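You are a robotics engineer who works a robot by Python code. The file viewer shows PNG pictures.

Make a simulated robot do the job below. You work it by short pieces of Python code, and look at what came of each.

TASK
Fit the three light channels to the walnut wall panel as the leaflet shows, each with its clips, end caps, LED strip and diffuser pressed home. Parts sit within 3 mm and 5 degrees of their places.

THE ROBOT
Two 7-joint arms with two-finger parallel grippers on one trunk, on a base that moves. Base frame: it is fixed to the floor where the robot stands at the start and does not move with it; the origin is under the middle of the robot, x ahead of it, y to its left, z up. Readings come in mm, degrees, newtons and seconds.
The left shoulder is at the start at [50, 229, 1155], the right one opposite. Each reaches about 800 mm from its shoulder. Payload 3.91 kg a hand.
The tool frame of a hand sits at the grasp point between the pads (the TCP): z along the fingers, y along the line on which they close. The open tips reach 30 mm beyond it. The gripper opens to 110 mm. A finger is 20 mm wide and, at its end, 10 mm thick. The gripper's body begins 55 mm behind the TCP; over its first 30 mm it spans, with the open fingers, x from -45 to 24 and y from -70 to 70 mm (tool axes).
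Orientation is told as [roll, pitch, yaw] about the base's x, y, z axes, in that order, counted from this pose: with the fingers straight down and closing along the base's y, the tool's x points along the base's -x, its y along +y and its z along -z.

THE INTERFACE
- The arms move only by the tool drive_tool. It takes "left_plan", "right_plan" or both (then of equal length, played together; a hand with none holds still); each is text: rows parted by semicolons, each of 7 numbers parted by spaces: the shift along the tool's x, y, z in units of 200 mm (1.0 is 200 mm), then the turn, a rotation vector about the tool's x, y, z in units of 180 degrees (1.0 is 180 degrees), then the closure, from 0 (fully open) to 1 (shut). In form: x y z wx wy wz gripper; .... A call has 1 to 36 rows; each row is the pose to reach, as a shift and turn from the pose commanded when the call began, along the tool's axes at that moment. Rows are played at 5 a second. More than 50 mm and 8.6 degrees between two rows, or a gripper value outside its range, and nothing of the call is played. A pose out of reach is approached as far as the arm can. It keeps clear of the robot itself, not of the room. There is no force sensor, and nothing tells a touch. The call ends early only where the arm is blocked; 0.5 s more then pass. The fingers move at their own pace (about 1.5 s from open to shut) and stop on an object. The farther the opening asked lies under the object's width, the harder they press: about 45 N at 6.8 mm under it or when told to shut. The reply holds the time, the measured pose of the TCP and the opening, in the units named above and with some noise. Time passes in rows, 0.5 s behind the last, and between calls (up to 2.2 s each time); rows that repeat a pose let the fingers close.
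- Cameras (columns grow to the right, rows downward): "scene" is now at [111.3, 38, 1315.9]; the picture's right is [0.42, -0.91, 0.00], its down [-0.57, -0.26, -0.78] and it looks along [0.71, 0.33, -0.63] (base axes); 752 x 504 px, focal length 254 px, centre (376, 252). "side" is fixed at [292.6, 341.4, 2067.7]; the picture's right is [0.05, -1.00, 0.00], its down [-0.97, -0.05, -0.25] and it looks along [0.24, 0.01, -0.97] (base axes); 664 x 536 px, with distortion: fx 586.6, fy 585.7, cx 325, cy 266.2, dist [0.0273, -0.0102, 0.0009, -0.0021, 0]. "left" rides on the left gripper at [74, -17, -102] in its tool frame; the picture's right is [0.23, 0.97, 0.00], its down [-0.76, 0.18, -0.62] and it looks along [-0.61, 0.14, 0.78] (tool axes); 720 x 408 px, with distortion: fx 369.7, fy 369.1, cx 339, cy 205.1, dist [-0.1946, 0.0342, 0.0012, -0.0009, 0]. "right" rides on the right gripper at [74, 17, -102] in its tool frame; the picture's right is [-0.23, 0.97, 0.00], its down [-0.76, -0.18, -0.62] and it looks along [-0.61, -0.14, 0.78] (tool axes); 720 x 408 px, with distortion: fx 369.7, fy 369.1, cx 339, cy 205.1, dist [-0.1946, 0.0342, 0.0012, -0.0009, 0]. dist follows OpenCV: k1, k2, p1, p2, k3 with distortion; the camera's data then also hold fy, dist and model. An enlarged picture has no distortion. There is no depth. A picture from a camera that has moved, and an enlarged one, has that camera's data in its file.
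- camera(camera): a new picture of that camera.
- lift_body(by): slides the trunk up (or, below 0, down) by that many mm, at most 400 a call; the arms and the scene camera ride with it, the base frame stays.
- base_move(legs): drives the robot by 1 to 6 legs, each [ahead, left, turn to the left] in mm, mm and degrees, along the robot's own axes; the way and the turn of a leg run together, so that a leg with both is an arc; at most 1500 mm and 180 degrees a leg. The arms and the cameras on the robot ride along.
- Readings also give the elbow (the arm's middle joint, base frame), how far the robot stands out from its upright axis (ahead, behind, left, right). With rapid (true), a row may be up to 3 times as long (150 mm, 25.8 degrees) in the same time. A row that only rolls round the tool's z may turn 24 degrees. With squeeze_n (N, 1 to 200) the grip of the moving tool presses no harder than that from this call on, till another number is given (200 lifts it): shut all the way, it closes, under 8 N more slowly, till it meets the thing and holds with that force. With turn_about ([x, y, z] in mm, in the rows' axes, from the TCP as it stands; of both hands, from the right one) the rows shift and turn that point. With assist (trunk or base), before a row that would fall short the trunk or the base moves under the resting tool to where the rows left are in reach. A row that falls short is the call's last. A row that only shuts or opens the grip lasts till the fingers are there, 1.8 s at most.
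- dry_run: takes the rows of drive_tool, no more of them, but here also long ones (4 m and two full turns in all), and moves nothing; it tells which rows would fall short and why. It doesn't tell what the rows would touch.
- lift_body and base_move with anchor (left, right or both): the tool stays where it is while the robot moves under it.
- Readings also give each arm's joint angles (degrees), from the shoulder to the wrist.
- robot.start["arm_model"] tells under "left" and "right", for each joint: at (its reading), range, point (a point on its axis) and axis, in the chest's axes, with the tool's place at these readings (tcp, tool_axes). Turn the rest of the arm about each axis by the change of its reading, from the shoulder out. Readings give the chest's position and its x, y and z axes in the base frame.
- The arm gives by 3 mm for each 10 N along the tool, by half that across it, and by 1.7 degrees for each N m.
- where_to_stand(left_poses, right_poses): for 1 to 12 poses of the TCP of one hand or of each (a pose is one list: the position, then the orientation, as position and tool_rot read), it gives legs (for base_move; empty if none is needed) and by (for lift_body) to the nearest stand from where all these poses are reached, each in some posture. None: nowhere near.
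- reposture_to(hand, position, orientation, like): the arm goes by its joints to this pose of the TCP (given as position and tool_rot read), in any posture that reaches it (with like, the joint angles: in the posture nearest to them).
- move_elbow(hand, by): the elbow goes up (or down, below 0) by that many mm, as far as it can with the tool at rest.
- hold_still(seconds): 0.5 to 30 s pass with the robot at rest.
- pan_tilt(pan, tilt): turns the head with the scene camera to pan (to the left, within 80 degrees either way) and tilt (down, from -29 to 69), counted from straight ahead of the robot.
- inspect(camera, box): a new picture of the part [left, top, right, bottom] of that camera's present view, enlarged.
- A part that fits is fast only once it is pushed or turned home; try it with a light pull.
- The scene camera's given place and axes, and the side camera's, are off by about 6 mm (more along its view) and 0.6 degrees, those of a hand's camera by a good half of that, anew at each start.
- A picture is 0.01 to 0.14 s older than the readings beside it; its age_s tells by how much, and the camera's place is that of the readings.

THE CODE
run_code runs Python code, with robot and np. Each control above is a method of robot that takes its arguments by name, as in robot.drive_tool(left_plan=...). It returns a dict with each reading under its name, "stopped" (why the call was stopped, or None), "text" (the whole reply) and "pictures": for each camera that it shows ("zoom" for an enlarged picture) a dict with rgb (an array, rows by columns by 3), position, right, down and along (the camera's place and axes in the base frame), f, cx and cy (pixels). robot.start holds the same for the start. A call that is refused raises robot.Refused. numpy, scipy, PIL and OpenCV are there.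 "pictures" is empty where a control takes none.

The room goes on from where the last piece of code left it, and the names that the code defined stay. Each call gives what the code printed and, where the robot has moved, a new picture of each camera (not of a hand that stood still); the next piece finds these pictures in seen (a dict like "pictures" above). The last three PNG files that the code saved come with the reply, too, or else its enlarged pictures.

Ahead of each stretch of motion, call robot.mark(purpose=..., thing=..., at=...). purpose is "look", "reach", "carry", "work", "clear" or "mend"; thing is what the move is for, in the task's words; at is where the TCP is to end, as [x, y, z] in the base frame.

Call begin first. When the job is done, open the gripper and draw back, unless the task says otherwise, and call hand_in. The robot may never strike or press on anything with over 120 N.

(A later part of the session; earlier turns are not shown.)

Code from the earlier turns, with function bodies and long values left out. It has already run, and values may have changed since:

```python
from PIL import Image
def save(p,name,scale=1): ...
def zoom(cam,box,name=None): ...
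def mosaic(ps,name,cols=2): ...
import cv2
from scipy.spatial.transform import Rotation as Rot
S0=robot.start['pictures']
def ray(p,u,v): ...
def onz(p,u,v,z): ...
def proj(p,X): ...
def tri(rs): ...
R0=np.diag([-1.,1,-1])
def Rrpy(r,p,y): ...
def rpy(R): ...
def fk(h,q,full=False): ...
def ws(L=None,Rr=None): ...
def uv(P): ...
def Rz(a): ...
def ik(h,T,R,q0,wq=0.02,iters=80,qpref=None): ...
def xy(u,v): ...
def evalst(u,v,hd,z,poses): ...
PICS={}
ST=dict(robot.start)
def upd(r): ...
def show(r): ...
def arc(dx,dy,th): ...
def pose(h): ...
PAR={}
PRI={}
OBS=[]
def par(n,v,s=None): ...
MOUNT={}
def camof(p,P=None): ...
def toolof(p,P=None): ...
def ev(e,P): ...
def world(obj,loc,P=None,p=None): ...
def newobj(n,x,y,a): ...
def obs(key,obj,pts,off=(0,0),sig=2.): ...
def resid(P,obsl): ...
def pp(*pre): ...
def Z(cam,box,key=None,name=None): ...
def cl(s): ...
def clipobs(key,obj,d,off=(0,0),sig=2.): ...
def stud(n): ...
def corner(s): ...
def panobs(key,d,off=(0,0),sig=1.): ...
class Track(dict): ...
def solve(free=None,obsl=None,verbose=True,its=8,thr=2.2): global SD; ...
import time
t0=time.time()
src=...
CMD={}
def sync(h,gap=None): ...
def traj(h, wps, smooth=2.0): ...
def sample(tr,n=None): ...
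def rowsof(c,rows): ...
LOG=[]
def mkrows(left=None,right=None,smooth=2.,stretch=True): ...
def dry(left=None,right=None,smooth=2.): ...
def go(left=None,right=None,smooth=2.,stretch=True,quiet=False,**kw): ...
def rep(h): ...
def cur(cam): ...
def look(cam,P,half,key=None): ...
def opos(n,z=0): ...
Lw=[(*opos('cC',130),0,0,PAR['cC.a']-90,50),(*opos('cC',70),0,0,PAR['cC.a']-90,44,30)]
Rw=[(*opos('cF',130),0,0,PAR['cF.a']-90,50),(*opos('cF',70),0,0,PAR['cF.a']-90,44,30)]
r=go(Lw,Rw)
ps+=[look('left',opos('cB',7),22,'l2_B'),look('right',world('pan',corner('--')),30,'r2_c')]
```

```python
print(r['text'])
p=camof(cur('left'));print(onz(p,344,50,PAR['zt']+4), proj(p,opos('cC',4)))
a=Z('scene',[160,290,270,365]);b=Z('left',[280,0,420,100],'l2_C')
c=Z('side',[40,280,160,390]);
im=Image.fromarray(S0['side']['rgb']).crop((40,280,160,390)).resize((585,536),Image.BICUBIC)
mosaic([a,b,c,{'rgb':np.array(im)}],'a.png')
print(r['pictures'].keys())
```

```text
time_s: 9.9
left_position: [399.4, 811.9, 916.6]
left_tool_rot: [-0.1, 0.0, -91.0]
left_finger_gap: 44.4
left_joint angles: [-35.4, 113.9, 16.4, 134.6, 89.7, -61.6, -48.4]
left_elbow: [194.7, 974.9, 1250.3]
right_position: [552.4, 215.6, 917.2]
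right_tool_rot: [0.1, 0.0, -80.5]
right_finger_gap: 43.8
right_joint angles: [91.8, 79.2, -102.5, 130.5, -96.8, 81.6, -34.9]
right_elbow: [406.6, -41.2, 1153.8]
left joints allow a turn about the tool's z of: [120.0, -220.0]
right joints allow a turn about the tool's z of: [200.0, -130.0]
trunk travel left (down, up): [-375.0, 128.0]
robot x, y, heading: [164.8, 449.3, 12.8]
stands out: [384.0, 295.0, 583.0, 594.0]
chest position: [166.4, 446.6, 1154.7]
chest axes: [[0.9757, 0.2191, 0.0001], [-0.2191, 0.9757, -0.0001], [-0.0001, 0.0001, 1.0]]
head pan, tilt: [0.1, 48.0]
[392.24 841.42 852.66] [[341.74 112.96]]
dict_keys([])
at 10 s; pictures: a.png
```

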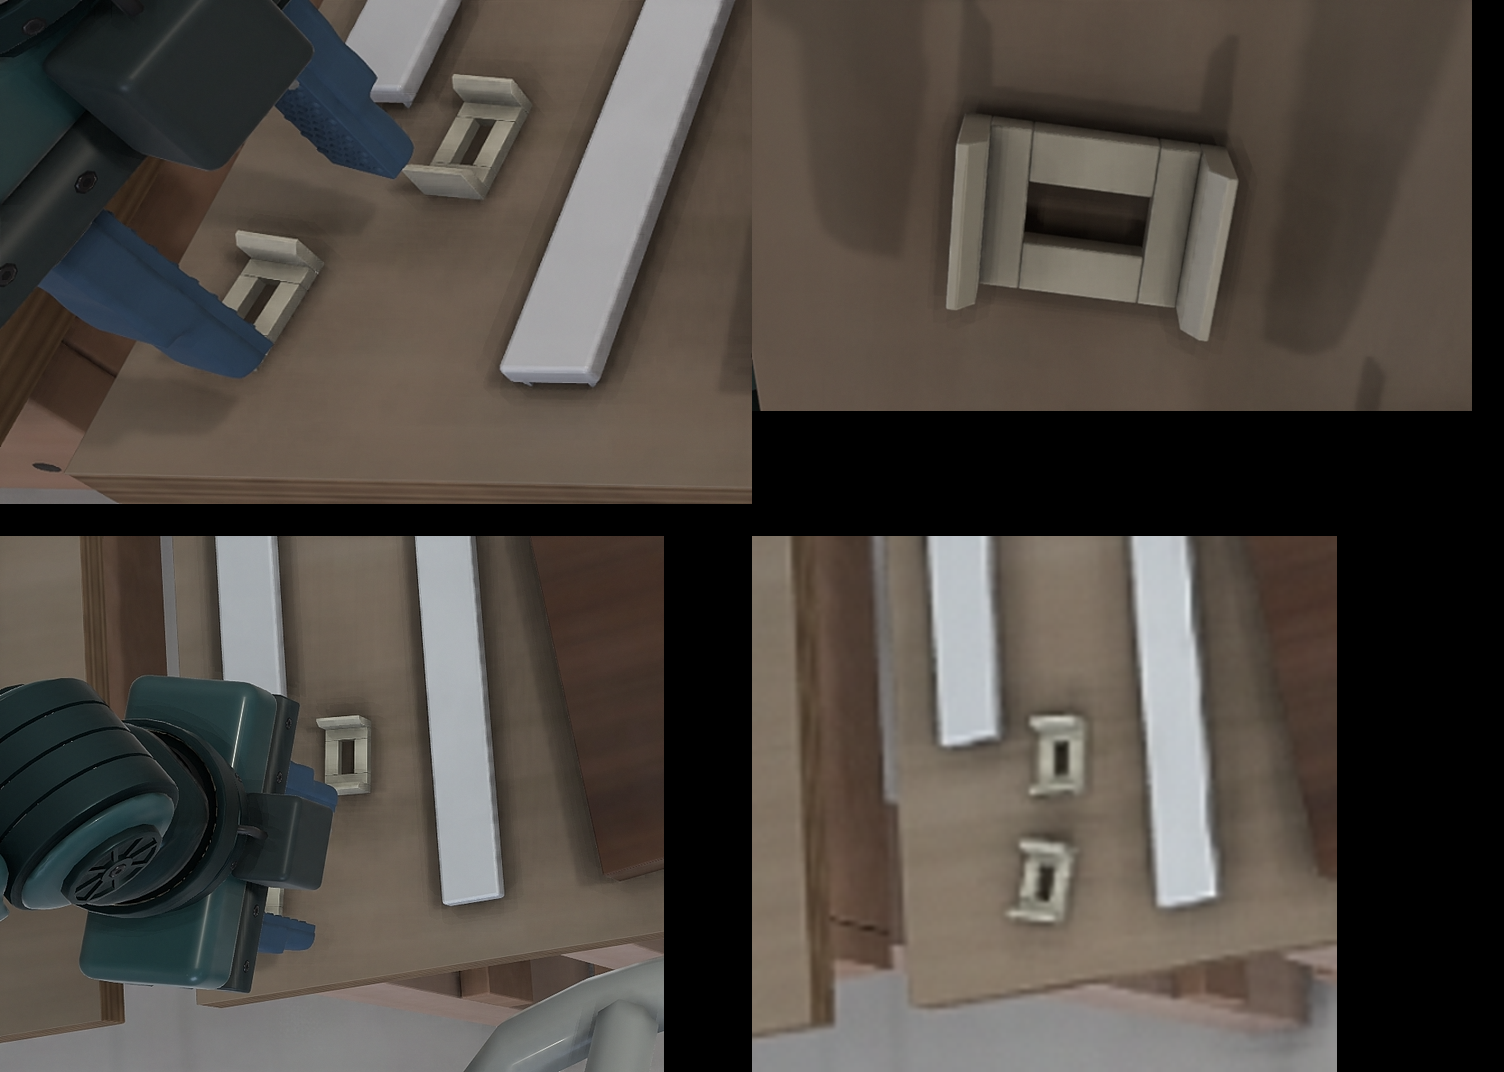

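```python
def camoff(h):
    p=cur(h);T,R=pose(h);A=np.stack([p['right'],p['down'],p['along']],1)
    return R.T@(p['position']-T)-MOUNT[h][0],np.degrees(Rot.from_matrix(R.T@A@MOUNT[h][1].T).as_rotvec())
for h in MOUNT: print(h,camoff(h))
for k in('l0_stud','l1_C','r0_studs','r1_F'):
    p=PICS[k];T,R=p['pose'];h=p['cam'];A=np.stack([p['right'],p['down'],p['along']],1)
    print(k,R.T@(p['position']-T)-MOUNT[h][0],np.degrees(Rot.from_matrix(R.T@A@MOUNT[h][1].T).as_rotvec()))
par('fo',0.4,0.7)
for i,o in enumerate(OBS):
    if o[1]=='tool':
        g=PICS[o[0]]['gap']/2;OBS[i]=(o[0],o[1],(o[2][0],'%.2f+fo'%g if o[2][1]=='fy' else '-%.2f-fo'%g,'fz'),o[3],o[4])
def fingobs(key,d,off=(0,0),sig=3.):
    g=PICS[key]['gap']/2
    obs(key,'tool',[((k[0].strip('+')+'fw','%.2f+fo'%g if k[1]=='+' else '-%.2f-fo'%g,'fz'),v) for k,v in d.items()],off,sig)
newobj('cC2',392,841,5)
clipobs('l2_C','cC2',{'s-+':(1029,182),'s++':(1151,196),'s--':(1023,245),'s+-':(1143,260),'t--':(947,308),'t+-':(1207,340),'t-+':(957,142),'t++':(1238,179),'b++':(1226,147)},(752,0))
clipobs('l2_B','cB',{'s-+':(279,996),'s++':(399,1003),'s--':(265,1048),'s+-':(383,1054),'t++':(508,1005),'t+-':(459,1143),'b-+':(214,934),'b++':(470,949),'t-+':(232,986)},(0,822))
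clipobs('r2_F','cF',{'s-+':(1001,197),'s++':(1126,171),'s--':(1016,250),'s+-':(1136,225),'t-+':(911,208),'t--':(957,349),'t+-':(1220,295),'b++':(1186,96),'b-+':(924,154)},(720,0))
fingobs('l2_f',{'+-':(168,495),'++':(581,579),'-+':(527,718)},(0,411));fingobs('r2_f',{'+-':(861,579),'--':(911,718),'++':(1269,493)},(720,411))
panobs('r2_c',{'--':(1072,947)},(720,822),2)
solve();pp('left.','right.');pp('zt','A','B','H','tb','sa','sb','P','SH','f');pp('cC2','cF','pan');pp('left@9','right@9')
```

```text
left (array([-0.86,  1.34,  0.53]), array([ 0.05,  0.07, -0.12]))
right (array([ 1.98, -1.27,  2.03]), array([0.05, 0.06, 0.38]))
l0_stud [-1.08 -0.1   0.67] [ 0.08  0.08 -0.25]
l1_C [-1.53 -0.34  0.87] [-0.11  0.02 -0.16]
r0_studs [1.   0.37 2.73] [ 0.11 -0.03  0.19]
r1_F [2.47 0.44 2.67] [0.02 0.19 0.13]
rms 0.54 it 4
  big side_A cA ('A', '-B', 0) [-0.76 -5.36]
left.tx=-2.63(0.42); left.rx=-0.10(0.13); left.ty=0.28(0.45); left.ry=-0.28(0.13); left.tz=0.79(0.79); left.rz=0.30(0.12); right.tx=-0.56(0.32); right.rx=-0.05(0.10); right.ty=1.07(0.41); right.ry=-0.35(0.09); right.tz=-2.75(0.81); right.rz=-0.01(0.07)
zt=849.37(0.88); A=15.40(0.04); B=8.94(0.03); H=14.60(0.13); tb=4.00(0.13); sa=7.25(0.04); sb=3.38(0.04); PA=119.70(0.24); PB=229.88(0.32); PT=24.27(0.40); SH=4.75(0.65); fw=9.69(0.12); fy=55.42(0.52); fz=30.02(0.39); fo=0.88(0.20)
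cF.x=551.84(0.45); cF.y=216.11(0.65); cF.a=9.22(0.22); pan.x=592.30(0.48); pan.y=513.15(0.50); pan.a=19.09(0.07); cC2.x=392.17(0.46); cC2.y=841.34(0.48); cC2.a=4.69(0.33)
left@9.9x=-0.01(0.43); left@9.9y=-0.30(0.44); left@9.9z=0.07(0.45); left@9.9u=0.00(0.08); left@9.9v=0.01(0.08); left@9.9w=-0.01(0.08); right@9.9x=0.16(0.44); right@9.9y=0.12(0.46); right@9.9z=-0.07(0.44); right@9.9u=-0.00(0.08); right@9.9v=-0.00(0.08); right@9.9w=-0.00(0.08)
at 10 s; pictures: none, as the robot has not moved
```

```python
sync('left');sync('right')
def down_grip(n,zoff=32.2,gap0=44,gap1=22,dyaw=-90):
    P=opos(n);y=PAR[n+'.a']+dyaw
    return [(P[0],P[1],P[2]+55,0,0,y,gap0,22),(P[0],P[1],P[2]+zoff,0,0,y,gap0,12),('wait',2),(P[0],P[1],P[2]+zoff,0,0,y,gap1),('wait',1)]
robot.mark(purpose='reach',thing='clips (one for each hand)',at=[float(v) for v in opos('cC2',32)])
r=go(down_grip('cC2'),down_grip('cF'),smooth=1.5,stretch=False)
def tip(h,loc=(0,0,26)):
    T,R=pose(h);return T+R@np.array(loc,float)
ps=[look('left',tip('left'),18,'l3'),look('right',tip('right'),18,'r3')]
mosaic(ps,'a.png')
for h in MOUNT: print(h,camoff(h))
```

```text
t12.3 left [390.8 841.4 882.4] [  0.1   0.1 -85.3] gap 29.9 | meas-cmd [-1.37  0.06  0.83] [0.1  0.1  0.01]  q [-37, 108, 10, 131, 83, -59, -47]
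t12.3 right [551.9 217.8 880.5] [  0.1  -0.1 -81.2] gap 29.6 | meas-cmd [ 0.06  1.69 -1.07] [ 0.1  -0.1  -0.42]  q [88, 78, -107, 129, -102, 76, -33]
left (array([0.04, 1.08, 0.8 ]), array([-0.06, -0.12, -0.13]))
right (array([-0.71, -1.81,  1.  ]), array([-0.06,  0.1 ,  0.08]))
at 12 s; pictures: scene, right, left, side, a.png
```

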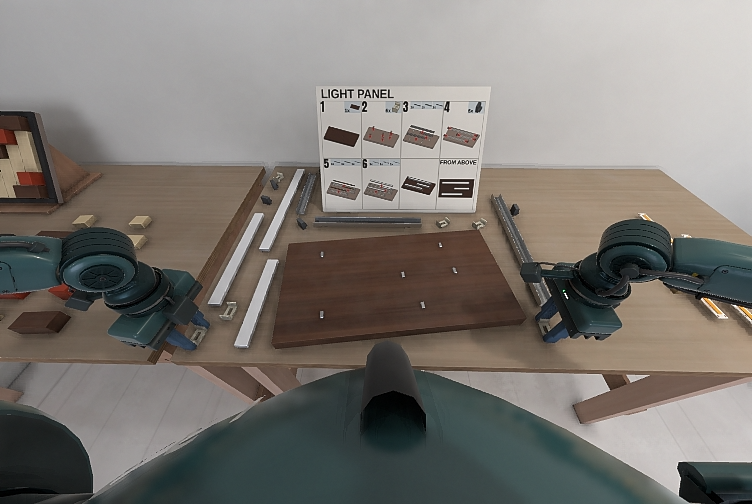

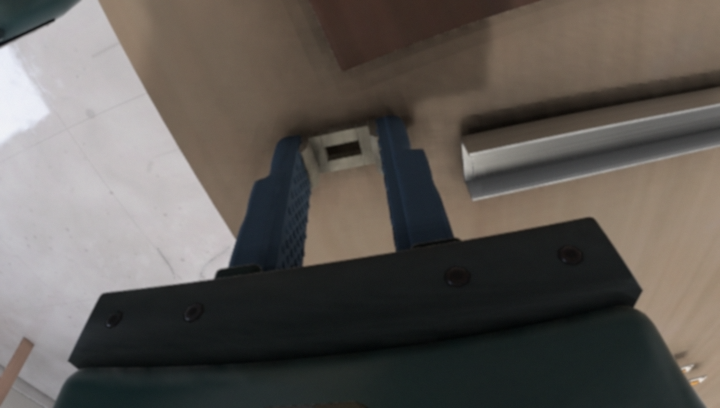

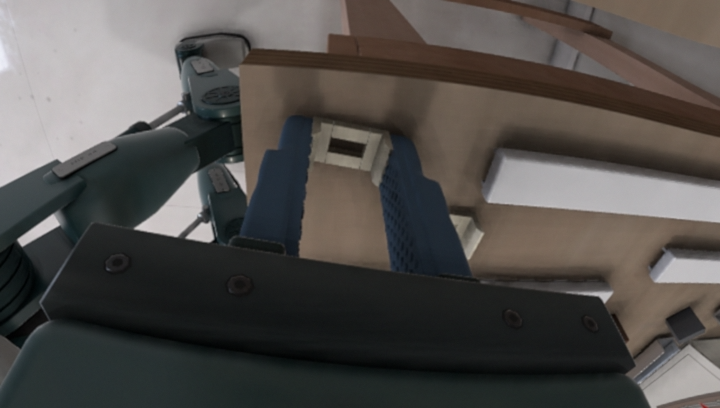

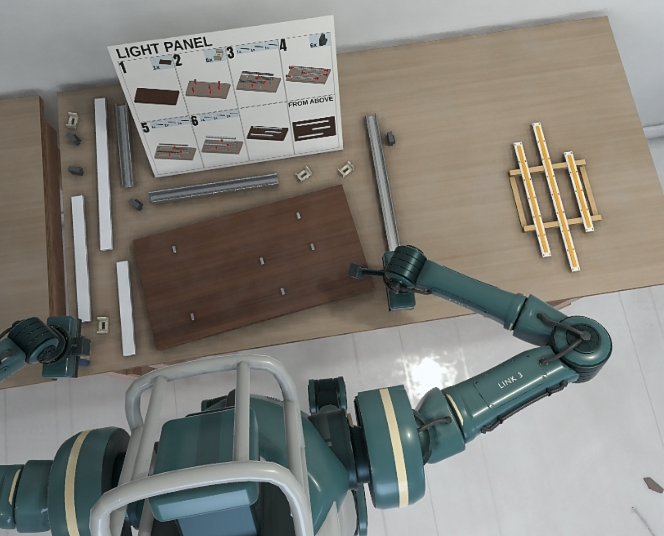

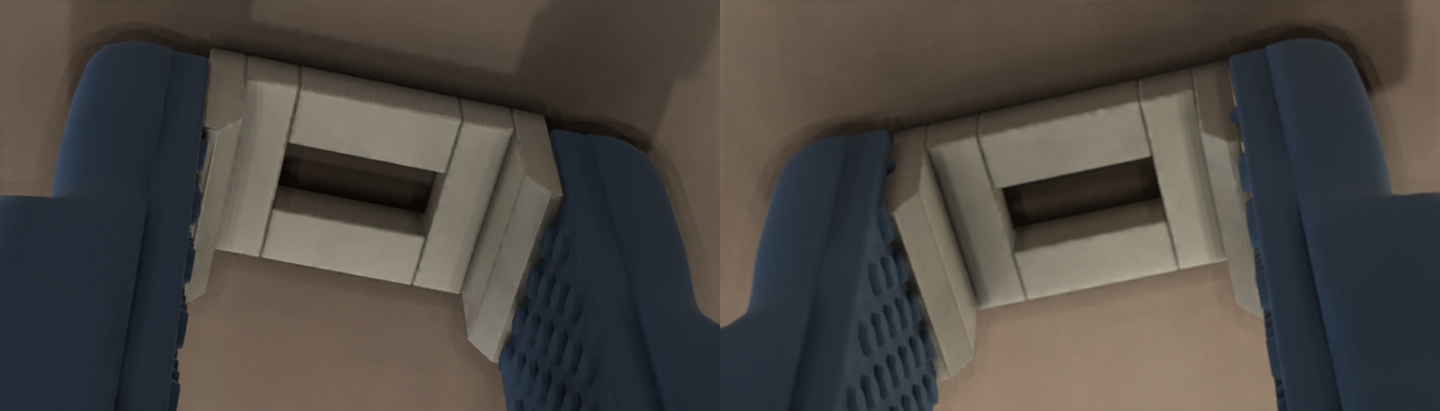

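```python
src=r'''
def holdR(n,P=None):
    P=P or PAR;return Rot.from_euler('zxy',[P[n+'.a'],P[n+'.r'],P[n+'.p']],degrees=True).as_matrix()
def world(obj,loc,P=None,p=None):
    P=P or PAR;l=np.array([ev(e,P) for e in loc],float)
    if obj=='tool':
        T,R=toolof(p,P);return T+R@l
    if obj[0]=='h':
        T,R=toolof(p,P);return T+R@R0.T@(np.array([P[obj+'.'+k] for k in 'xyz'])+holdR(obj,P)@l)
    a=np.radians(P[obj+'.a']);c,s=np.cos(a),np.sin(a)
    z=P[obj+'.z'] if obj+'.z' in P else 0
    return np.array([P[obj+'.x']+c*l[0]-s*l[1],P[obj+'.y']+s*l[0]+c*l[1],P['zt']+l[2]+z])
def newhold(n,z,a,sz=1.,x=0,sx=5,srp=1.5):
    par(n+'.x',x,sx);par(n+'.y',0,1);par(n+'.z',z,sz);par(n+'.a',a,3);par(n+'.r',0,srp);par(n+'.p',0,srp)
def cl(s):
    a=s[1].strip('+');b=s[2].strip('+')
    return {'s':(a+'sa',b+'sb','tb'),'b':(a+'A',b+'B',0),'t':(a+'A',b+'B','H'),'e':(a+'sa',b+'B','tb'),'f':(a+'sa',b+'B',0)}[s[0]]
def toolfor(hn,Pw,yaw,level=True):
    Rh=holdR(hn) if level else Rz(PAR[hn+'.a'])
    U=Rz(yaw)@Rh.T;T=np.array(Pw)-U@np.array([PAR[hn+'.'+k] for k in 'xyz'])
    o=Rot.from_matrix(U).as_euler('xyz',degrees=True);y0=yaw-PAR[hn+'.a'];o[2]+=360*np.round((y0-o[2])/360)
    return np.r_[T,o]
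def overlay(key,items,name=None,col=(255,0,0)):
    p=PICS[key];c=camof(p);im=p['rgb'].copy()
    for obj,edges in items:
        for a,b in edges:
            q=proj(c,[world(obj,a,None,p),world(obj,b,None,p)])
            if np.abs(q).max()<1e4: cv2.line(im,tuple((q[0]*16).astype(int).tolist()),tuple((q[1]*16).astype(int).tolist()),col,1,cv2.LINE_AA,4)
    return {'rgb':im}
def loop(pts): return [(pts[i],pts[(i+1)%len(pts)]) for i in range(len(pts))]
CLIPE=loop([cl('s++'),cl('s+-'),cl('s--'),cl('s-+')])+loop([cl('b++'),cl('b+-'),cl('b--'),cl('b-+')])+[(cl('t++'),cl('t+-')),(cl('t-+'),cl('t--'))]
'''
exec(src)
newhold('hC',PAR['zt']-882.4,90,1.2);newhold('hF',PAR['zt']-880.5,90,1.2)
clipobs('l3','hC',{'s-+':(288,143),'s++':(446,173),'s--':(272,208),'s+-':(428,237),'b-+':(211,48),'b++':(543,114),'t++':(563,196),'t+-':(497,364),'t-+':(205,127),'t--':(186,297),'e+-':(411,285),'e--':(261,259),'f++':(461,98),'f-+':(302,66)})
clipobs('r3','hF',{'s-+':(1000,188),'s++':(1153,156),'s--':(1016,253),'s+-':(1167,222),'b-+':(893,134),'b++':(1229,60),'t--':(943,380),'t+-':(1262,317),'e+-':(1178,270),'e--':(1026,301),'f++':(1139,79),'f-+':(979,114)},(720,0))
solve();pp('hC','hF');pp('left.','right.');pp('zt','A','B','H','tb','sa','sb','P','SH','f')
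print(world('hC',(0,0,0),None,PICS['l3']),opos('cC2'));print(world('hF',(0,0,0),None,PICS['r3']),opos('cF'))
ps=[overlay('l3',[('hC',CLIPE)]),overlay('r3',[('hF',CLIPE)]),look('right',world('pan',corner('--')),25,'r3_c')]
mosaic(ps,'a.png')
```

```text
rms 0.76 it 6
  big side_A cA ('A', '-B', 0) [-0.65 -5.03]
  big l3 hC ('A', '-B', 'H') [ 5.74 -0.34]
  big l3 hC ('-A', '-B', 'H') [-15.95   7.21]
  big r3 hF ('-sa', 'sb', 'tb') [-4.74  1.2 ]
  big r3 hF ('A', '-B', 'H') [12.69 -0.57]
hC.x=-0.38(0.40); hC.y=-0.01(0.19); hC.z=-33.02(0.70); hC.a=89.96(0.32); hC.r=-0.50(0.49); hC.p=-0.08(0.51); hF.x=0.50(0.44); hF.y=0.11(0.18); hF.z=-31.71(0.75); hF.a=90.14(0.54); hF.r=-0.31(0.92); hF.p=-0.04(0.98)
left.tx=-2.67(0.42); left.rx=-0.12(0.13); left.ty=0.29(0.44); left.ry=-0.26(0.13); left.tz=0.60(0.66); left.rz=0.30(0.12); right.tx=-0.60(0.31); right.rx=-0.06(0.10); right.ty=1.13(0.39); right.ry=-0.34(0.09); right.tz=-3.02(0.67); right.rz=-0.01(0.07)
zt=849.61(0.73); A=15.37(0.04); B=8.95(0.03); H=14.61(0.12); tb=4.08(0.11); sa=7.28(0.03); sb=3.40(0.04); PA=119.70(0.24); PB=229.85(0.31); PT=24.30(0.40); SH=4.79(0.65); fw=9.71(0.12); fy=55.42(0.52); fz=29.96(0.38); fo=0.93(0.18)
[390.81 841.84 849.38] [392.15 841.39 849.61]
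[552.15 217.27 848.79] [551.82 216.23 849.61]
at 12 s; pictures: a.png
```

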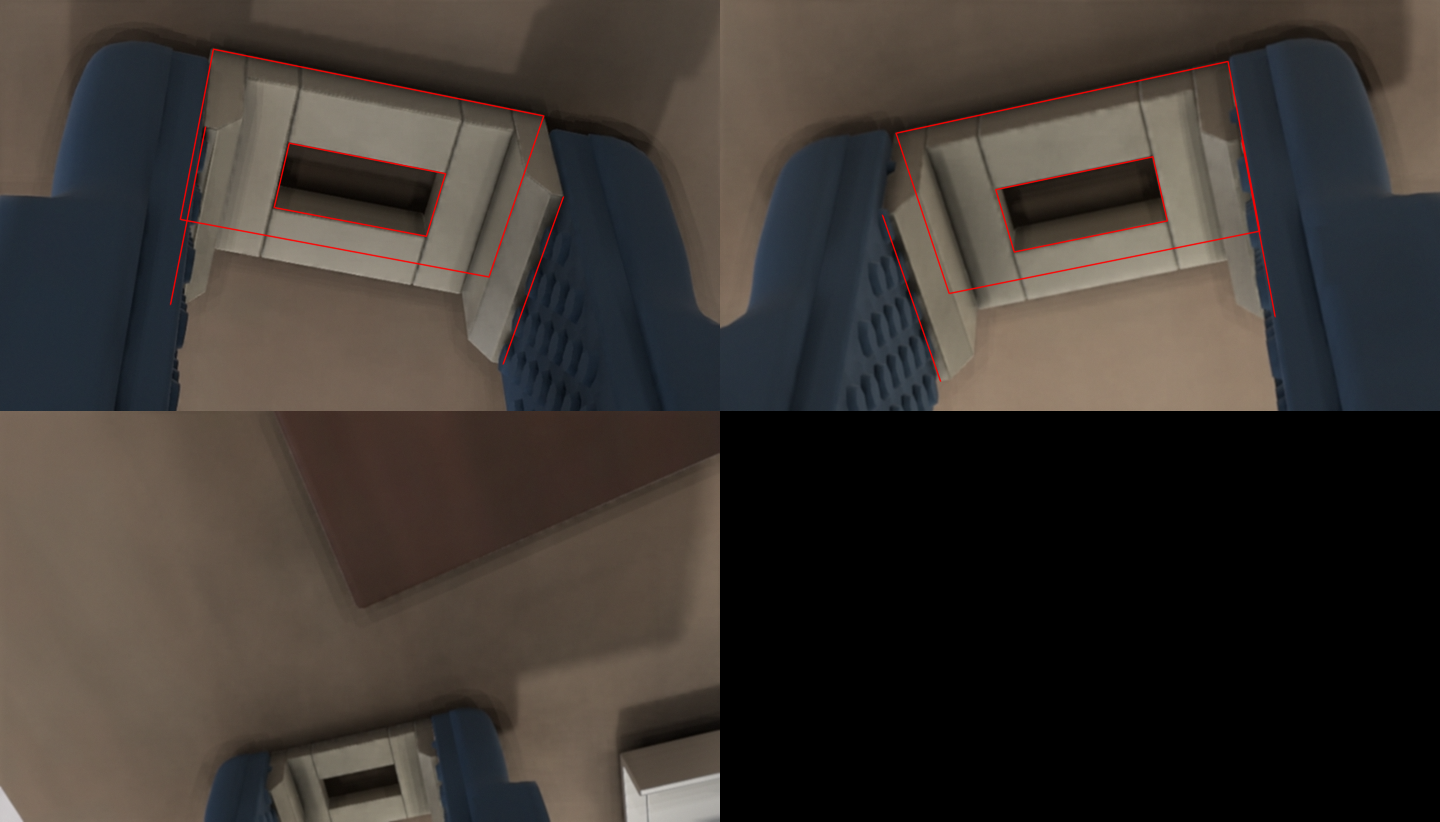

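```python
OBS[:]=[o for o in OBS if not((o[0]=='l3' and o[2]==('-A','-B','H')) or (o[0]=='r3' and o[2]==('A','-B','H')) or (o[0]=='side_A' and o[2]==('A','-B',0)))]
panobs('r3_c',{'--':(360,608)},(0,411),2.5)
for k in PRI:
    if '@' in k and k[-1] in 'xyz' and not k.startswith('scene'): PRI[k]=(0,0.8)
exec(r'''
def obs(key,obj,pts,off=(0,0),sig=2.):
    p=PICS[key];k='%s@%s'%(p['cam'],p['t'])
    if p['cam']!='side' and k+'x' not in PAR:
        st,sr=(0.8,0.1) if p['cam']!='scene' else (1.,0.15)
        for a in 'xyz': par(k+a,0,st)
        for a in 'uvw': par(k+a,0,sr)
    for loc,px in pts: OBS.append((key,obj,loc,np.array(px,float)-off,sig))
def camT(h):
    p=cur(h);A=np.stack([p['right'],p['down'],p['along']],1);R=A@MOUNT[h][1].T
    return p['position']-R@MOUNT[h][0],R
def rep(h):
    T=np.array(ST[h+'_position']);o=np.array(ST[h+'_tool_rot']);do=(o-CMD[h][3:6]+180)%360-180
    Tc,Rc=camT(h);dc=(rpy(Rc)-CMD[h][3:6]+180)%360-180
    LOG.append((h,ST['time_s'],CMD[h].copy(),T,o,Tc,rpy(Rc)))
    print('t%.1f'%ST['time_s'],h,'cmd',CMD[h][:6],'gap',ST[h+'_finger_gap'],'| meas-cmd',T-CMD[h][:3],do,'cam-cmd',Tc-CMD[h][:3],dc,'q',np.round(ST[h+'_joint angles']).astype(int).tolist())
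def studP(n,dz=0): return world('pan',(n+'a',n+'b','PT'))+[0,0,dz]
def carry(h,hn,Pw,yaw,lift,gap,v1=25):
    w=toolfor(hn,Pw,yaw,level=False);c=CMD[h];w[5]+=360*np.round((c[5]-w[5])/360)
    return [(c[0],c[1],c[2]+lift,*c[3:6],gap,v1),(w[0],w[1],max(w[2]+12,c[2]+lift),*w[3:6],gap),(*w,gap,15)]
''')
solve();pp('hC','hF','zt');pp('right@12','right@9')
Lw=carry('left','hC',studP('M1',30),PAR['pan.a'],62,22);Rw=carry('right','hF',studP('L2',30),PAR['pan.a'],62,22)
robot.mark(purpose='carry',thing='clips to their studs on the wall panel',at=[float(v) for v in Lw[-1][:3]])
r=go(Lw,Rw)
ps=[look('left',studP('M1',4)*.5+tip('left')*.5,20,'l4'),look('right',studP('L2',4)*.5+tip('right')*.5,20,'r4'),look('left',studP('M1',4),10,'l4s'),look('right',studP('L2',4),10,'r4s')]
mosaic(ps,'a.png')
```

```text
rms 0.55 it 4
  big l3 hC ('A', '-B', 'H') [5.86 0.52]
zt=849.46(0.82); hC.x=-0.57(0.41); hC.y=-0.10(0.19); hC.z=-32.69(0.72); hC.a=89.97(0.33); hC.r=-0.47(0.51); hC.p=0.02(0.51); hF.x=0.35(0.45); hF.y=0.11(0.18); hF.z=-31.43(0.76); hF.a=89.71(0.55); hF.r=-1.57(0.99); hF.p=-0.18(1.02)
right@9.9x=0.33(0.52); right@9.9y=0.56(0.57); right@9.9z=-0.20(0.62); right@9.9u=0.00(0.08); right@9.9v=0.00(0.08); right@9.9w=-0.00(0.08); right@12.3x=-0.12(0.54); right@12.3y=-0.49(0.58); right@12.3z=0.17(0.78); right@12.3u=0.00(0.08); right@12.3v=0.00(0.08); right@12.3w=0.00(0.08)
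t14.9 left cmd [474.06 625.3  936.39   0.     0.   -70.85] gap 29.9 | meas-cmd [-2.46  4.1   6.61] [ 0.2  -0.2  -0.35] cam-cmd [-0.57  4.44  5.3 ] [ 0.27 -0.24 -0.12] q [-66, 147, 60, 126, 97, -65, 3]
t14.9 right cmd [701.89 425.11 935.13   0.     0.   -70.59] gap 29.6 | meas-cmd [2.11 2.89 3.37] [-0.2  -0.3  -0.31] cam-cmd [-2.8   2.63  3.21] [-0.3  -0.11 -0.47] q [93, 30, -100, 84, -86, 83, -42]
at 15 s; pictures: scene, right, left, side, a.png
```

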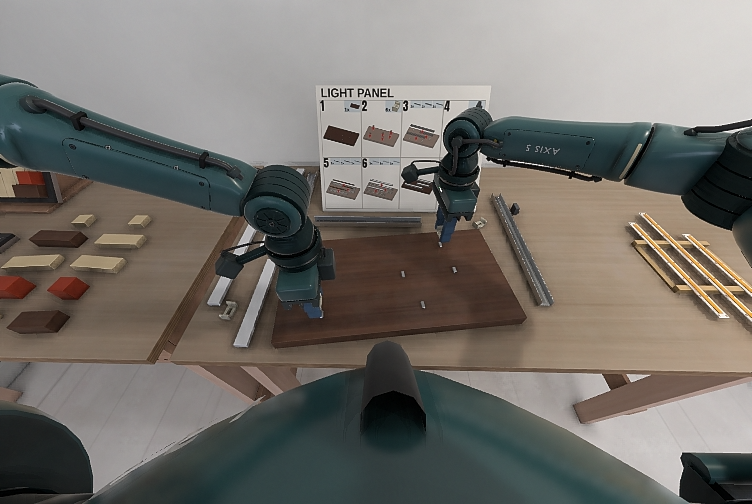

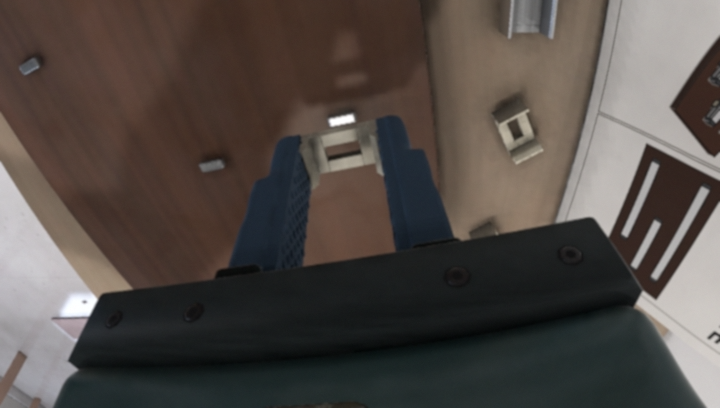

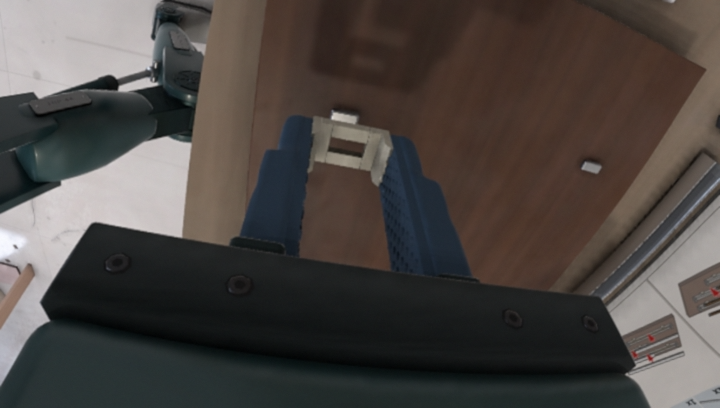

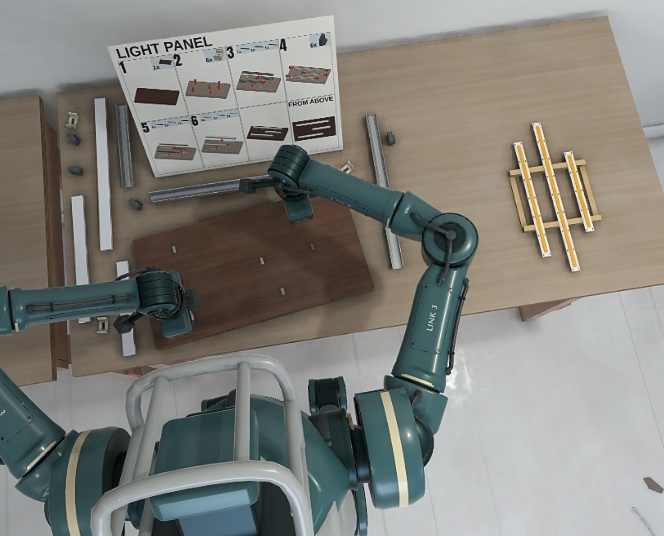

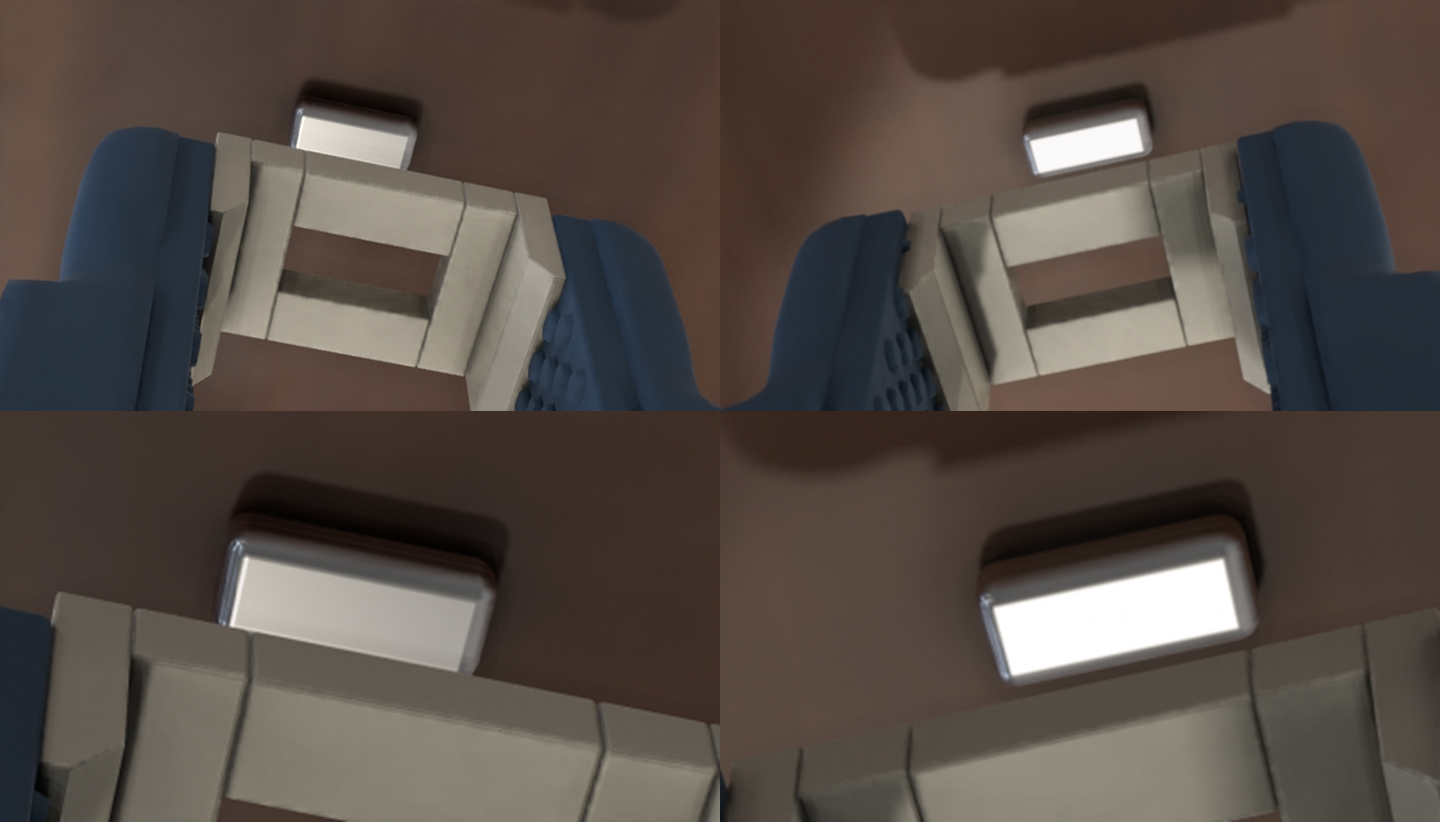

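```python
for h in MOUNT: print(h,camT(h)[0]-CMD[h][:3])
r=robot.camera(camera='left');print(r['text'],r['taken'])
r=upd(robot.hold_still(seconds=0.5));print(r['text'])
for h in MOUNT: rep(h)
def fkw(h):
    T,R=fk(h,ST[h+'_joint angles']);C=np.array(ST['chest axes']).T
    return np.array(ST['chest position'])+C@T,C@R
for h in MOUNT: print(h,fkw(h)[0]-CMD[h][:3])
```

```text
left [-0.57  4.44  5.3 ]
right [-2.8   2.63  3.21]
taken 
time_s: 15.4
left_position: [471.5, 629.7, 943.0]
left_tool_rot: [0.2, -0.2, -71.2]
left_finger_gap: 29.9
left_joint angles: [-66.2, 146.8, 60.0, 126.4, 96.9, -65.3, 2.7]
left_elbow: [375.3, 887.0, 1253.6]
right_position: [704.0, 427.9, 938.8]
right_tool_rot: [-0.2, -0.3, -70.9]
right_finger_gap: 29.6
right_joint angles: [93.2, 29.6, -99.5, 84.2, -86.3, 82.8, -42.3]
right_elbow: [567.8, 161.4, 1166.8]
trunk travel left (down, up): [-375.0, 128.0]
robot x, y, heading: [164.8, 449.3, 12.8]
stands out: [578.0, 295.0, 453.0, 432.0]
chest position: [165.8, 447.1, 1155.3]
chest axes: [[0.9757, 0.2191, 0.0], [-0.2191, 0.9757, 0.0], [0.0, 0.0, 1.0]]
head pan, tilt: [0.1, 48.0]
t15.4 left cmd [474.06 625.3  936.39   0.     0.   -70.85] gap 29.9 | meas-cmd [-2.56  4.4   6.61] [ 0.2  -0.2  -0.35] cam-cmd [-0.59  4.64  5.4 ] [ 0.27 -0.24 -0.14] q [-66, 147, 60, 126, 97, -65, 3]
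t15.4 right cmd [701.89 425.11 935.13   0.     0.   -70.59] gap 29.6 | meas-cmd [2.11 2.79 3.67] [-0.2  -0.3  -0.31] cam-cmd [-2.71  2.5   3.43] [-0.3  -0.12 -0.49] q [93, 30, -100, 84, -86, 83, -42]
left [-2.93  4.48  6.08]
right [-0.27  2.52  4.1 ]
at 15 s; pictures: scene, side
```

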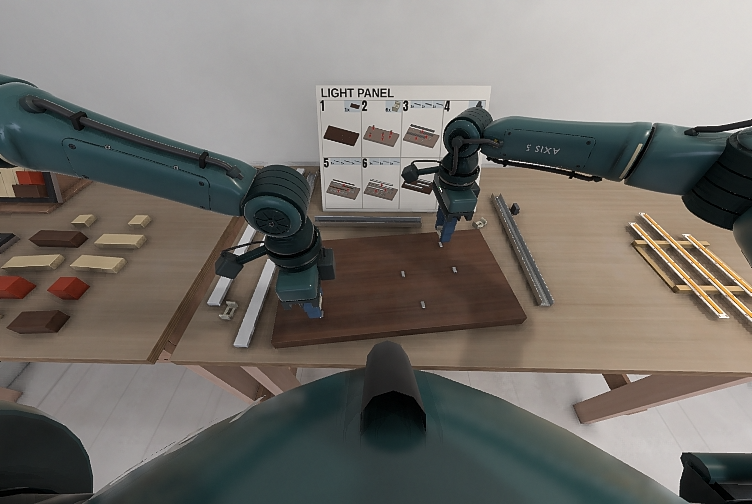

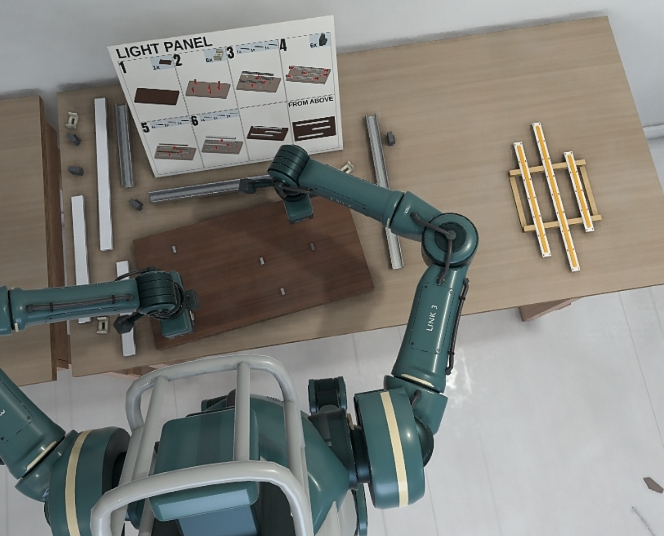

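```python
ps=[look('left',studP('L1',4),12,'l4b'),look('left',world('pan',corner('++')),20,'l4c'),look('right',studP('S2',4),12,'r4b'),look('right',studP('M2',4),12,'r4c'),look('right',opos('cD',7),22,'r4d'),look('scene',studP('L2',20),25,'sc4r'),look('scene',studP('M1',20),25,'sc4l')]
mosaic(ps,'a.png')
```

```text
at 15 s; pictures: none, as the robot has not moved
```

View /workdir/runs/start0/a.png

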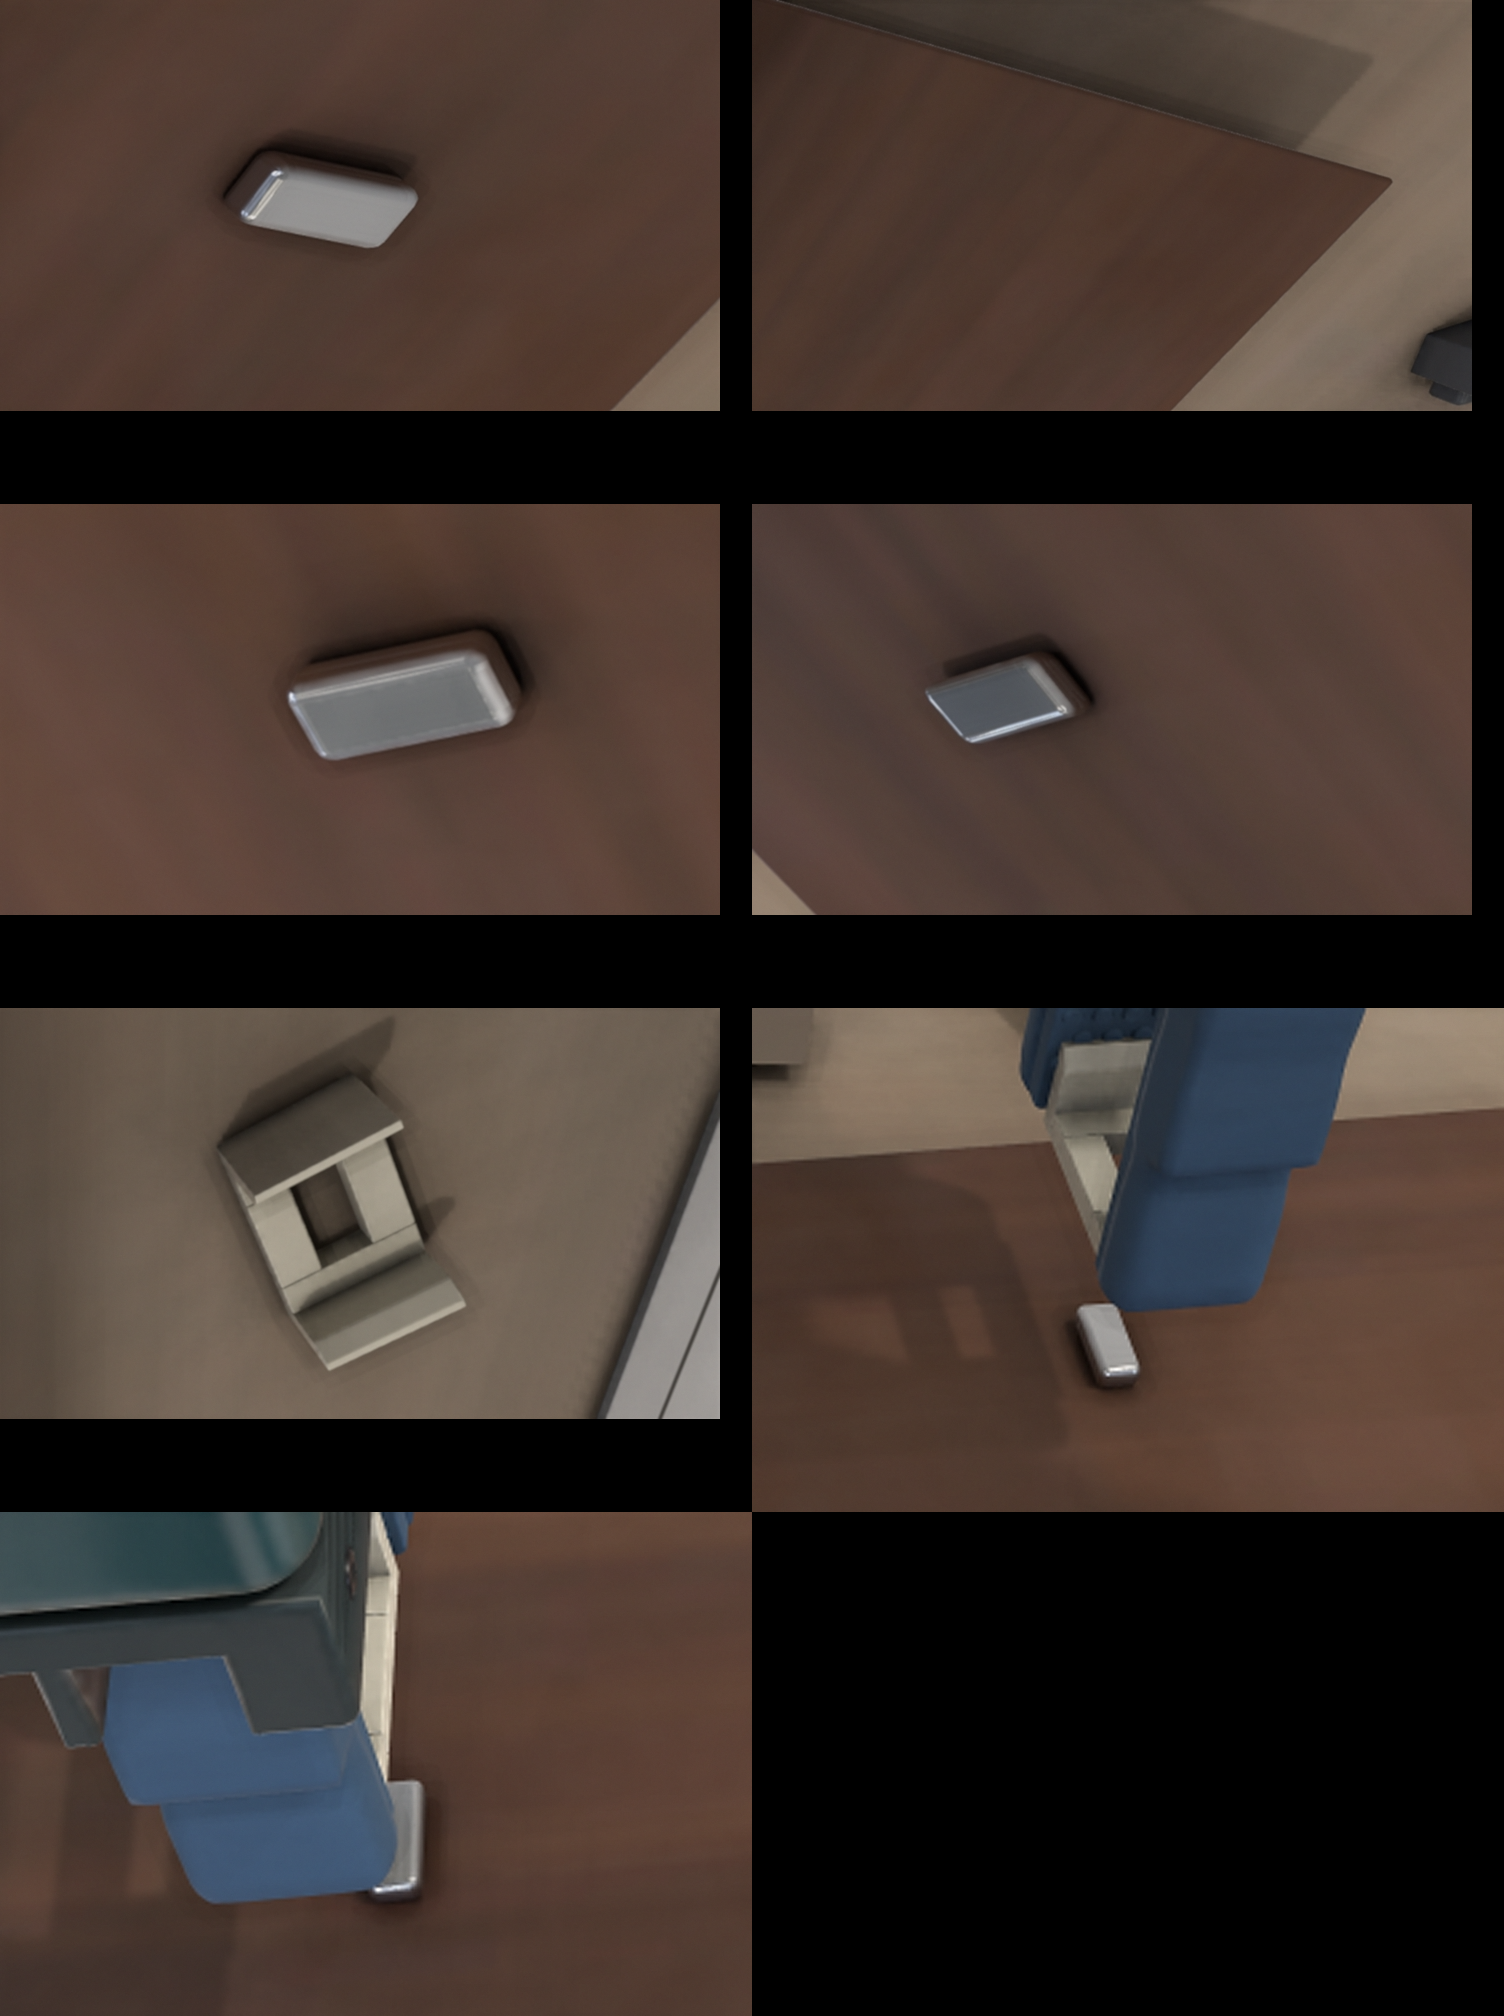

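```python
for k in('l4','l4s'): PICS[k]['t']=15.4;PICS[k]['pose']=PICS['l4b']['pose']
for k in('r4','r4s'): PICS[k]['t']=15.4;PICS[k]['pose']=PICS['r4b']['pose']
par('SA',6,1);par('SB',2,1)
def studc(n,s): return (n+'a'+s[0]+'SA',n+'b'+s[1]+'SB','PT+SH')
def studobs(key,n,d,off=(0,0),sig=3.): obs(key,'pan',[(studc(n,k),v) for k,v in d.items()],off,sig)
studobs('r4s','L2',{'-+':(993,605),'++':(1224,557),'+-':(1238,623),'--':(1011,674)},(720,411))
studobs('l4s','M1',{'-+':(247,557),'++':(478,600)},(0,411))
panobs('l4b',{'L1':(330,209)},sig=3);panobs('l4c',{'++':(1394,181)},(752,0),2)
panobs('r4b',{'S2':(398,710)},(0,504),3);panobs('r4c',{'M2':(996,702)},(752,504),3)
clipobs('r4d','cD',{'t--':(255,1203),'t-+':(404,1128),'t+-':(329,1370),'t++':(466,1304),'b--':(217,1149),'b-+':(356,1075),'s+-':(322,1268),'s++':(370,1245)},(0,1008))
panobs('sc4r',{'L2':(1107,1336)},(752,1008),3)
clipobs('l4','hC',{'s-+':(294,226),'s++':(450,256),'s--':(278,289),'s+-':(432,319),'b-+':(218,132),'b++':(547,198),'t++':(566,277),'e+-':(416,366),'e--':(267,340),'f++':(465,182),'f-+':(307,151)})
clipobs('r4','hF',{'s-+':(1007,268),'s++':(1162,236),'s--':(1026,331),'s+-':(1174,299),'b-+':(901,214),'b++':(1237,141),'e+-':(1186,346),'e--':(1038,375),'f++':(1148,160),'f-+':(991,196)},(720,0))
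for k in PRI:
    if '@' in k and not k.startswith('scene'): PRI[k]=(0,2. if k[-1] in 'xyz' else .2)
solve();pp('left@','right@');pp('hC','hF');pp('left.','right.');pp('zt','A','B','H','tb','sa','sb','P','SH','SA','SB','f');pp('pan','L','S1','S2','M')
for k in('l0_stud','l1_C','l2_B','l3','l4b','r0_studs','r1_F','r2_F','r3','r4b'):
    p=PICS[k];T,R=p['pose'];h=p['cam'];A=np.stack([p['right'],p['down'],p['along']],1);Rc=A@MOUNT[h][1].T
    Tv,Rv=toolof(p)
    print(k,'cam-read',p['position']-Rc@MOUNT[h][0]-T,np.degrees(Rot.from_matrix(Rc@R.T).as_rotvec()),'vis-read',Tv-T,np.degrees(Rot.from_matrix(Rv@R.T).as_rotvec()))
```

```text
rms 0.59 it 4
  big l3 hC ('A', '-B', 'H') [6.56 0.14]
  big r3 hF ('-sa', 'sb', 'tb') [-5.31  1.7 ]
  big r3 hF ('-A', '-B', 'H') [-2.37  3.82]
  big r4d cD ('-A', 'B', 'H') [-2.58 -4.46]
  big r4 hF ('-A', 'B', 0) [ 7.15 -0.78]
left@5.8x=-0.56(1.28); left@5.8y=0.45(1.34); left@5.8z=1.00(1.32); left@5.8u=-0.00(0.18); left@5.8v=-0.01(0.18); left@5.8w=-0.02(0.15); right@5.8x=-0.21(0.99); right@5.8y=0.49(1.11); right@5.8z=-0.73(1.16); right@5.8u=-0.01(0.15); right@5.8v=0.06(0.15); right@5.8w=-0.04(0.12); right@0.0x=0.03(1.64); right@0.0y=-0.83(1.66); right@0.0z=-0.42(1.73); right@0.0u=-0.05(0.17); right@0.0v=0.02(0.18); right@0.0w=-0.06(0.16); left@0.0x=0.04(1.71); left@0.0y=0.18(1.43); left@0.0z=0.09(1.75); left@0.0u=0.01(0.19); left@0.0v=-0.01(0.18); left@0.0w=0.01(0.19); left@9.9x=-0.08(1.05); left@9.9y=-0.27(1.15); left@9.9z=-0.16(1.04); left@9.9u=0.04(0.19); left@9.9v=0.06(0.19); left@9.9w=-0.01(0.18); right@9.9x=0.91(0.95); right@9.9y=0.44(1.01); right@9.9z=-0.50(1.06); right@9.9u=-0.01(0.19); right@9.9v=0.01(0.19); right@9.9w=-0.01(0.18); left@12.3x=0.00(2.00); left@12.3y=0.00(2.00); left@12.3z=0.00(2.00); left@12.3u=-0.00(0.20); left@12.3v=-0.00(0.20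); left@12.3w=0.00(0.20); right@12.3x=0.41(0.97); right@12.3y=-0.71(1.10); right@12.3z=0.23(1.92); right@12.3u=0.00(0.20); right@12.3v=-0.00(0.20); right@12.3w=-0.00(0.20); right@15.4x=-1.23(0.98); right@15.4y=0.03(0.91); right@15.4z=0.35(0.96); right@15.4u=-0.11(0.19); right@15.4v=-0.01(0.15); right@15.4w=0.03(0.13); left@15.4x=0.56(0.88); left@15.4y=-0.18(0.92); left@15.4z=0.53(1.14); left@15.4u=-0.04(0.19); left@15.4v=-0.01(0.19); left@15.4w=0.01(0.15)
hC.x=-0.63(0.41); hC.y=-0.06(0.18); hC.z=-32.76(0.71); hC.a=90.13(0.28); hC.r=-0.40(0.45); hC.p=0.03(0.46); hF.x=0.03(0.45); hF.y=0.08(0.18); hF.z=-31.00(0.75); hF.a=89.74(0.46); hF.r=-1.65(0.86); hF.p=0.60(0.87)
left.tx=-2.60(0.58); left.rx=-0.07(0.21); left.ty=0.30(0.61); left.ry=-0.28(0.20); left.tz=0.95(0.73); left.rz=0.25(0.14); right.tx=-0.82(0.45); right.rx=-0.17(0.16); right.ty=0.75(0.51); right.ry=-0.25(0.15); right.tz=-2.83(0.73); right.rz=-0.08(0.12)
zt=848.97(1.10); A=15.39(0.05); B=8.96(0.04); H=14.57(0.11); tb=4.01(0.10); sa=7.27(0.03); sb=3.40(0.03); PA=119.75(0.33); PB=229.89(0.53); PT=24.29(0.41); SH=4.51(0.57); fw=9.70(0.12); fy=55.42(0.52); fz=30.06(0.38); fo=0.87(0.20); SA=5.98(0.07); SB=1.91(0.08)
pan.x=592.63(0.85); pan.y=513.52(0.83); pan.a=19.17(0.12); L1a=74.70(0.60); L1b=150.17(0.43); L2a=74.85(0.46); L2b=-120.00(0.42); S1a=-0.07(0.52); S1b=-19.80(0.36); S2a=-0.28(0.42); S2b=-129.96(0.44); M1a=-75.19(0.56); M1b=145.13(0.49); M2a=-75.16(0.49); M2b=-44.81(0.37)
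l0_stud cam-read [ 0.86  0.09 -0.79] [-0.08  0.08  0.25] vis-read [0.04 0.18 0.09] [ 0.01 -0.01  0.01]
l1_C cam-read [ 1.4   0.38 -0.87] [0.1  0.04 0.16] vis-read [-0.56  0.45  1.  ] [-0.   -0.01 -0.02]
l2_B cam-read [ 1.4  -0.72 -0.64] [0.08 0.05 0.12] vis-read [-0.08 -0.27 -0.16] [ 0.04  0.06 -0.01]
l3 cam-read [ 1.35 -0.03 -0.63] [-0.12 -0.07  0.13] vis-read [0. 0. 0.] [-0. -0.  0.]
l4b cam-read [ 1.97  0.24 -1.21] [-0.01 -0.08  0.21] vis-read [ 0.56 -0.18  0.53] [-0.04 -0.01  0.01]
r0_studs cam-read [-1.   -0.06 -2.65] [-0.11 -0.03 -0.19] vis-read [ 0.03 -0.83 -0.42] [-0.05  0.02 -0.06]
r1_F cam-read [-2.82 -0.39 -2.9 ] [-0.06  0.18 -0.13] vis-read [-0.21  0.49 -0.73] [-0.01  0.06 -0.04]
r2_F cam-read [-2.19  1.87 -2.1 ] [ 0.06  0.06 -0.38] vis-read [ 0.91  0.44 -0.5 ] [-0.01  0.01 -0.01]
r3 cam-read [-1.71 -0.77 -1.15] [ 0.11 -0.04 -0.08] vis-read [ 0.41 -0.71  0.23] [ 0. -0. -0.]
r4b cam-read [-4.82 -0.29 -0.25] [ 0.13  0.15 -0.18] vis-read [-1.23  0.03  0.35] [-0.11 -0.01  0.03]
at 15 s; pictures: none, as the robot has not moved
```

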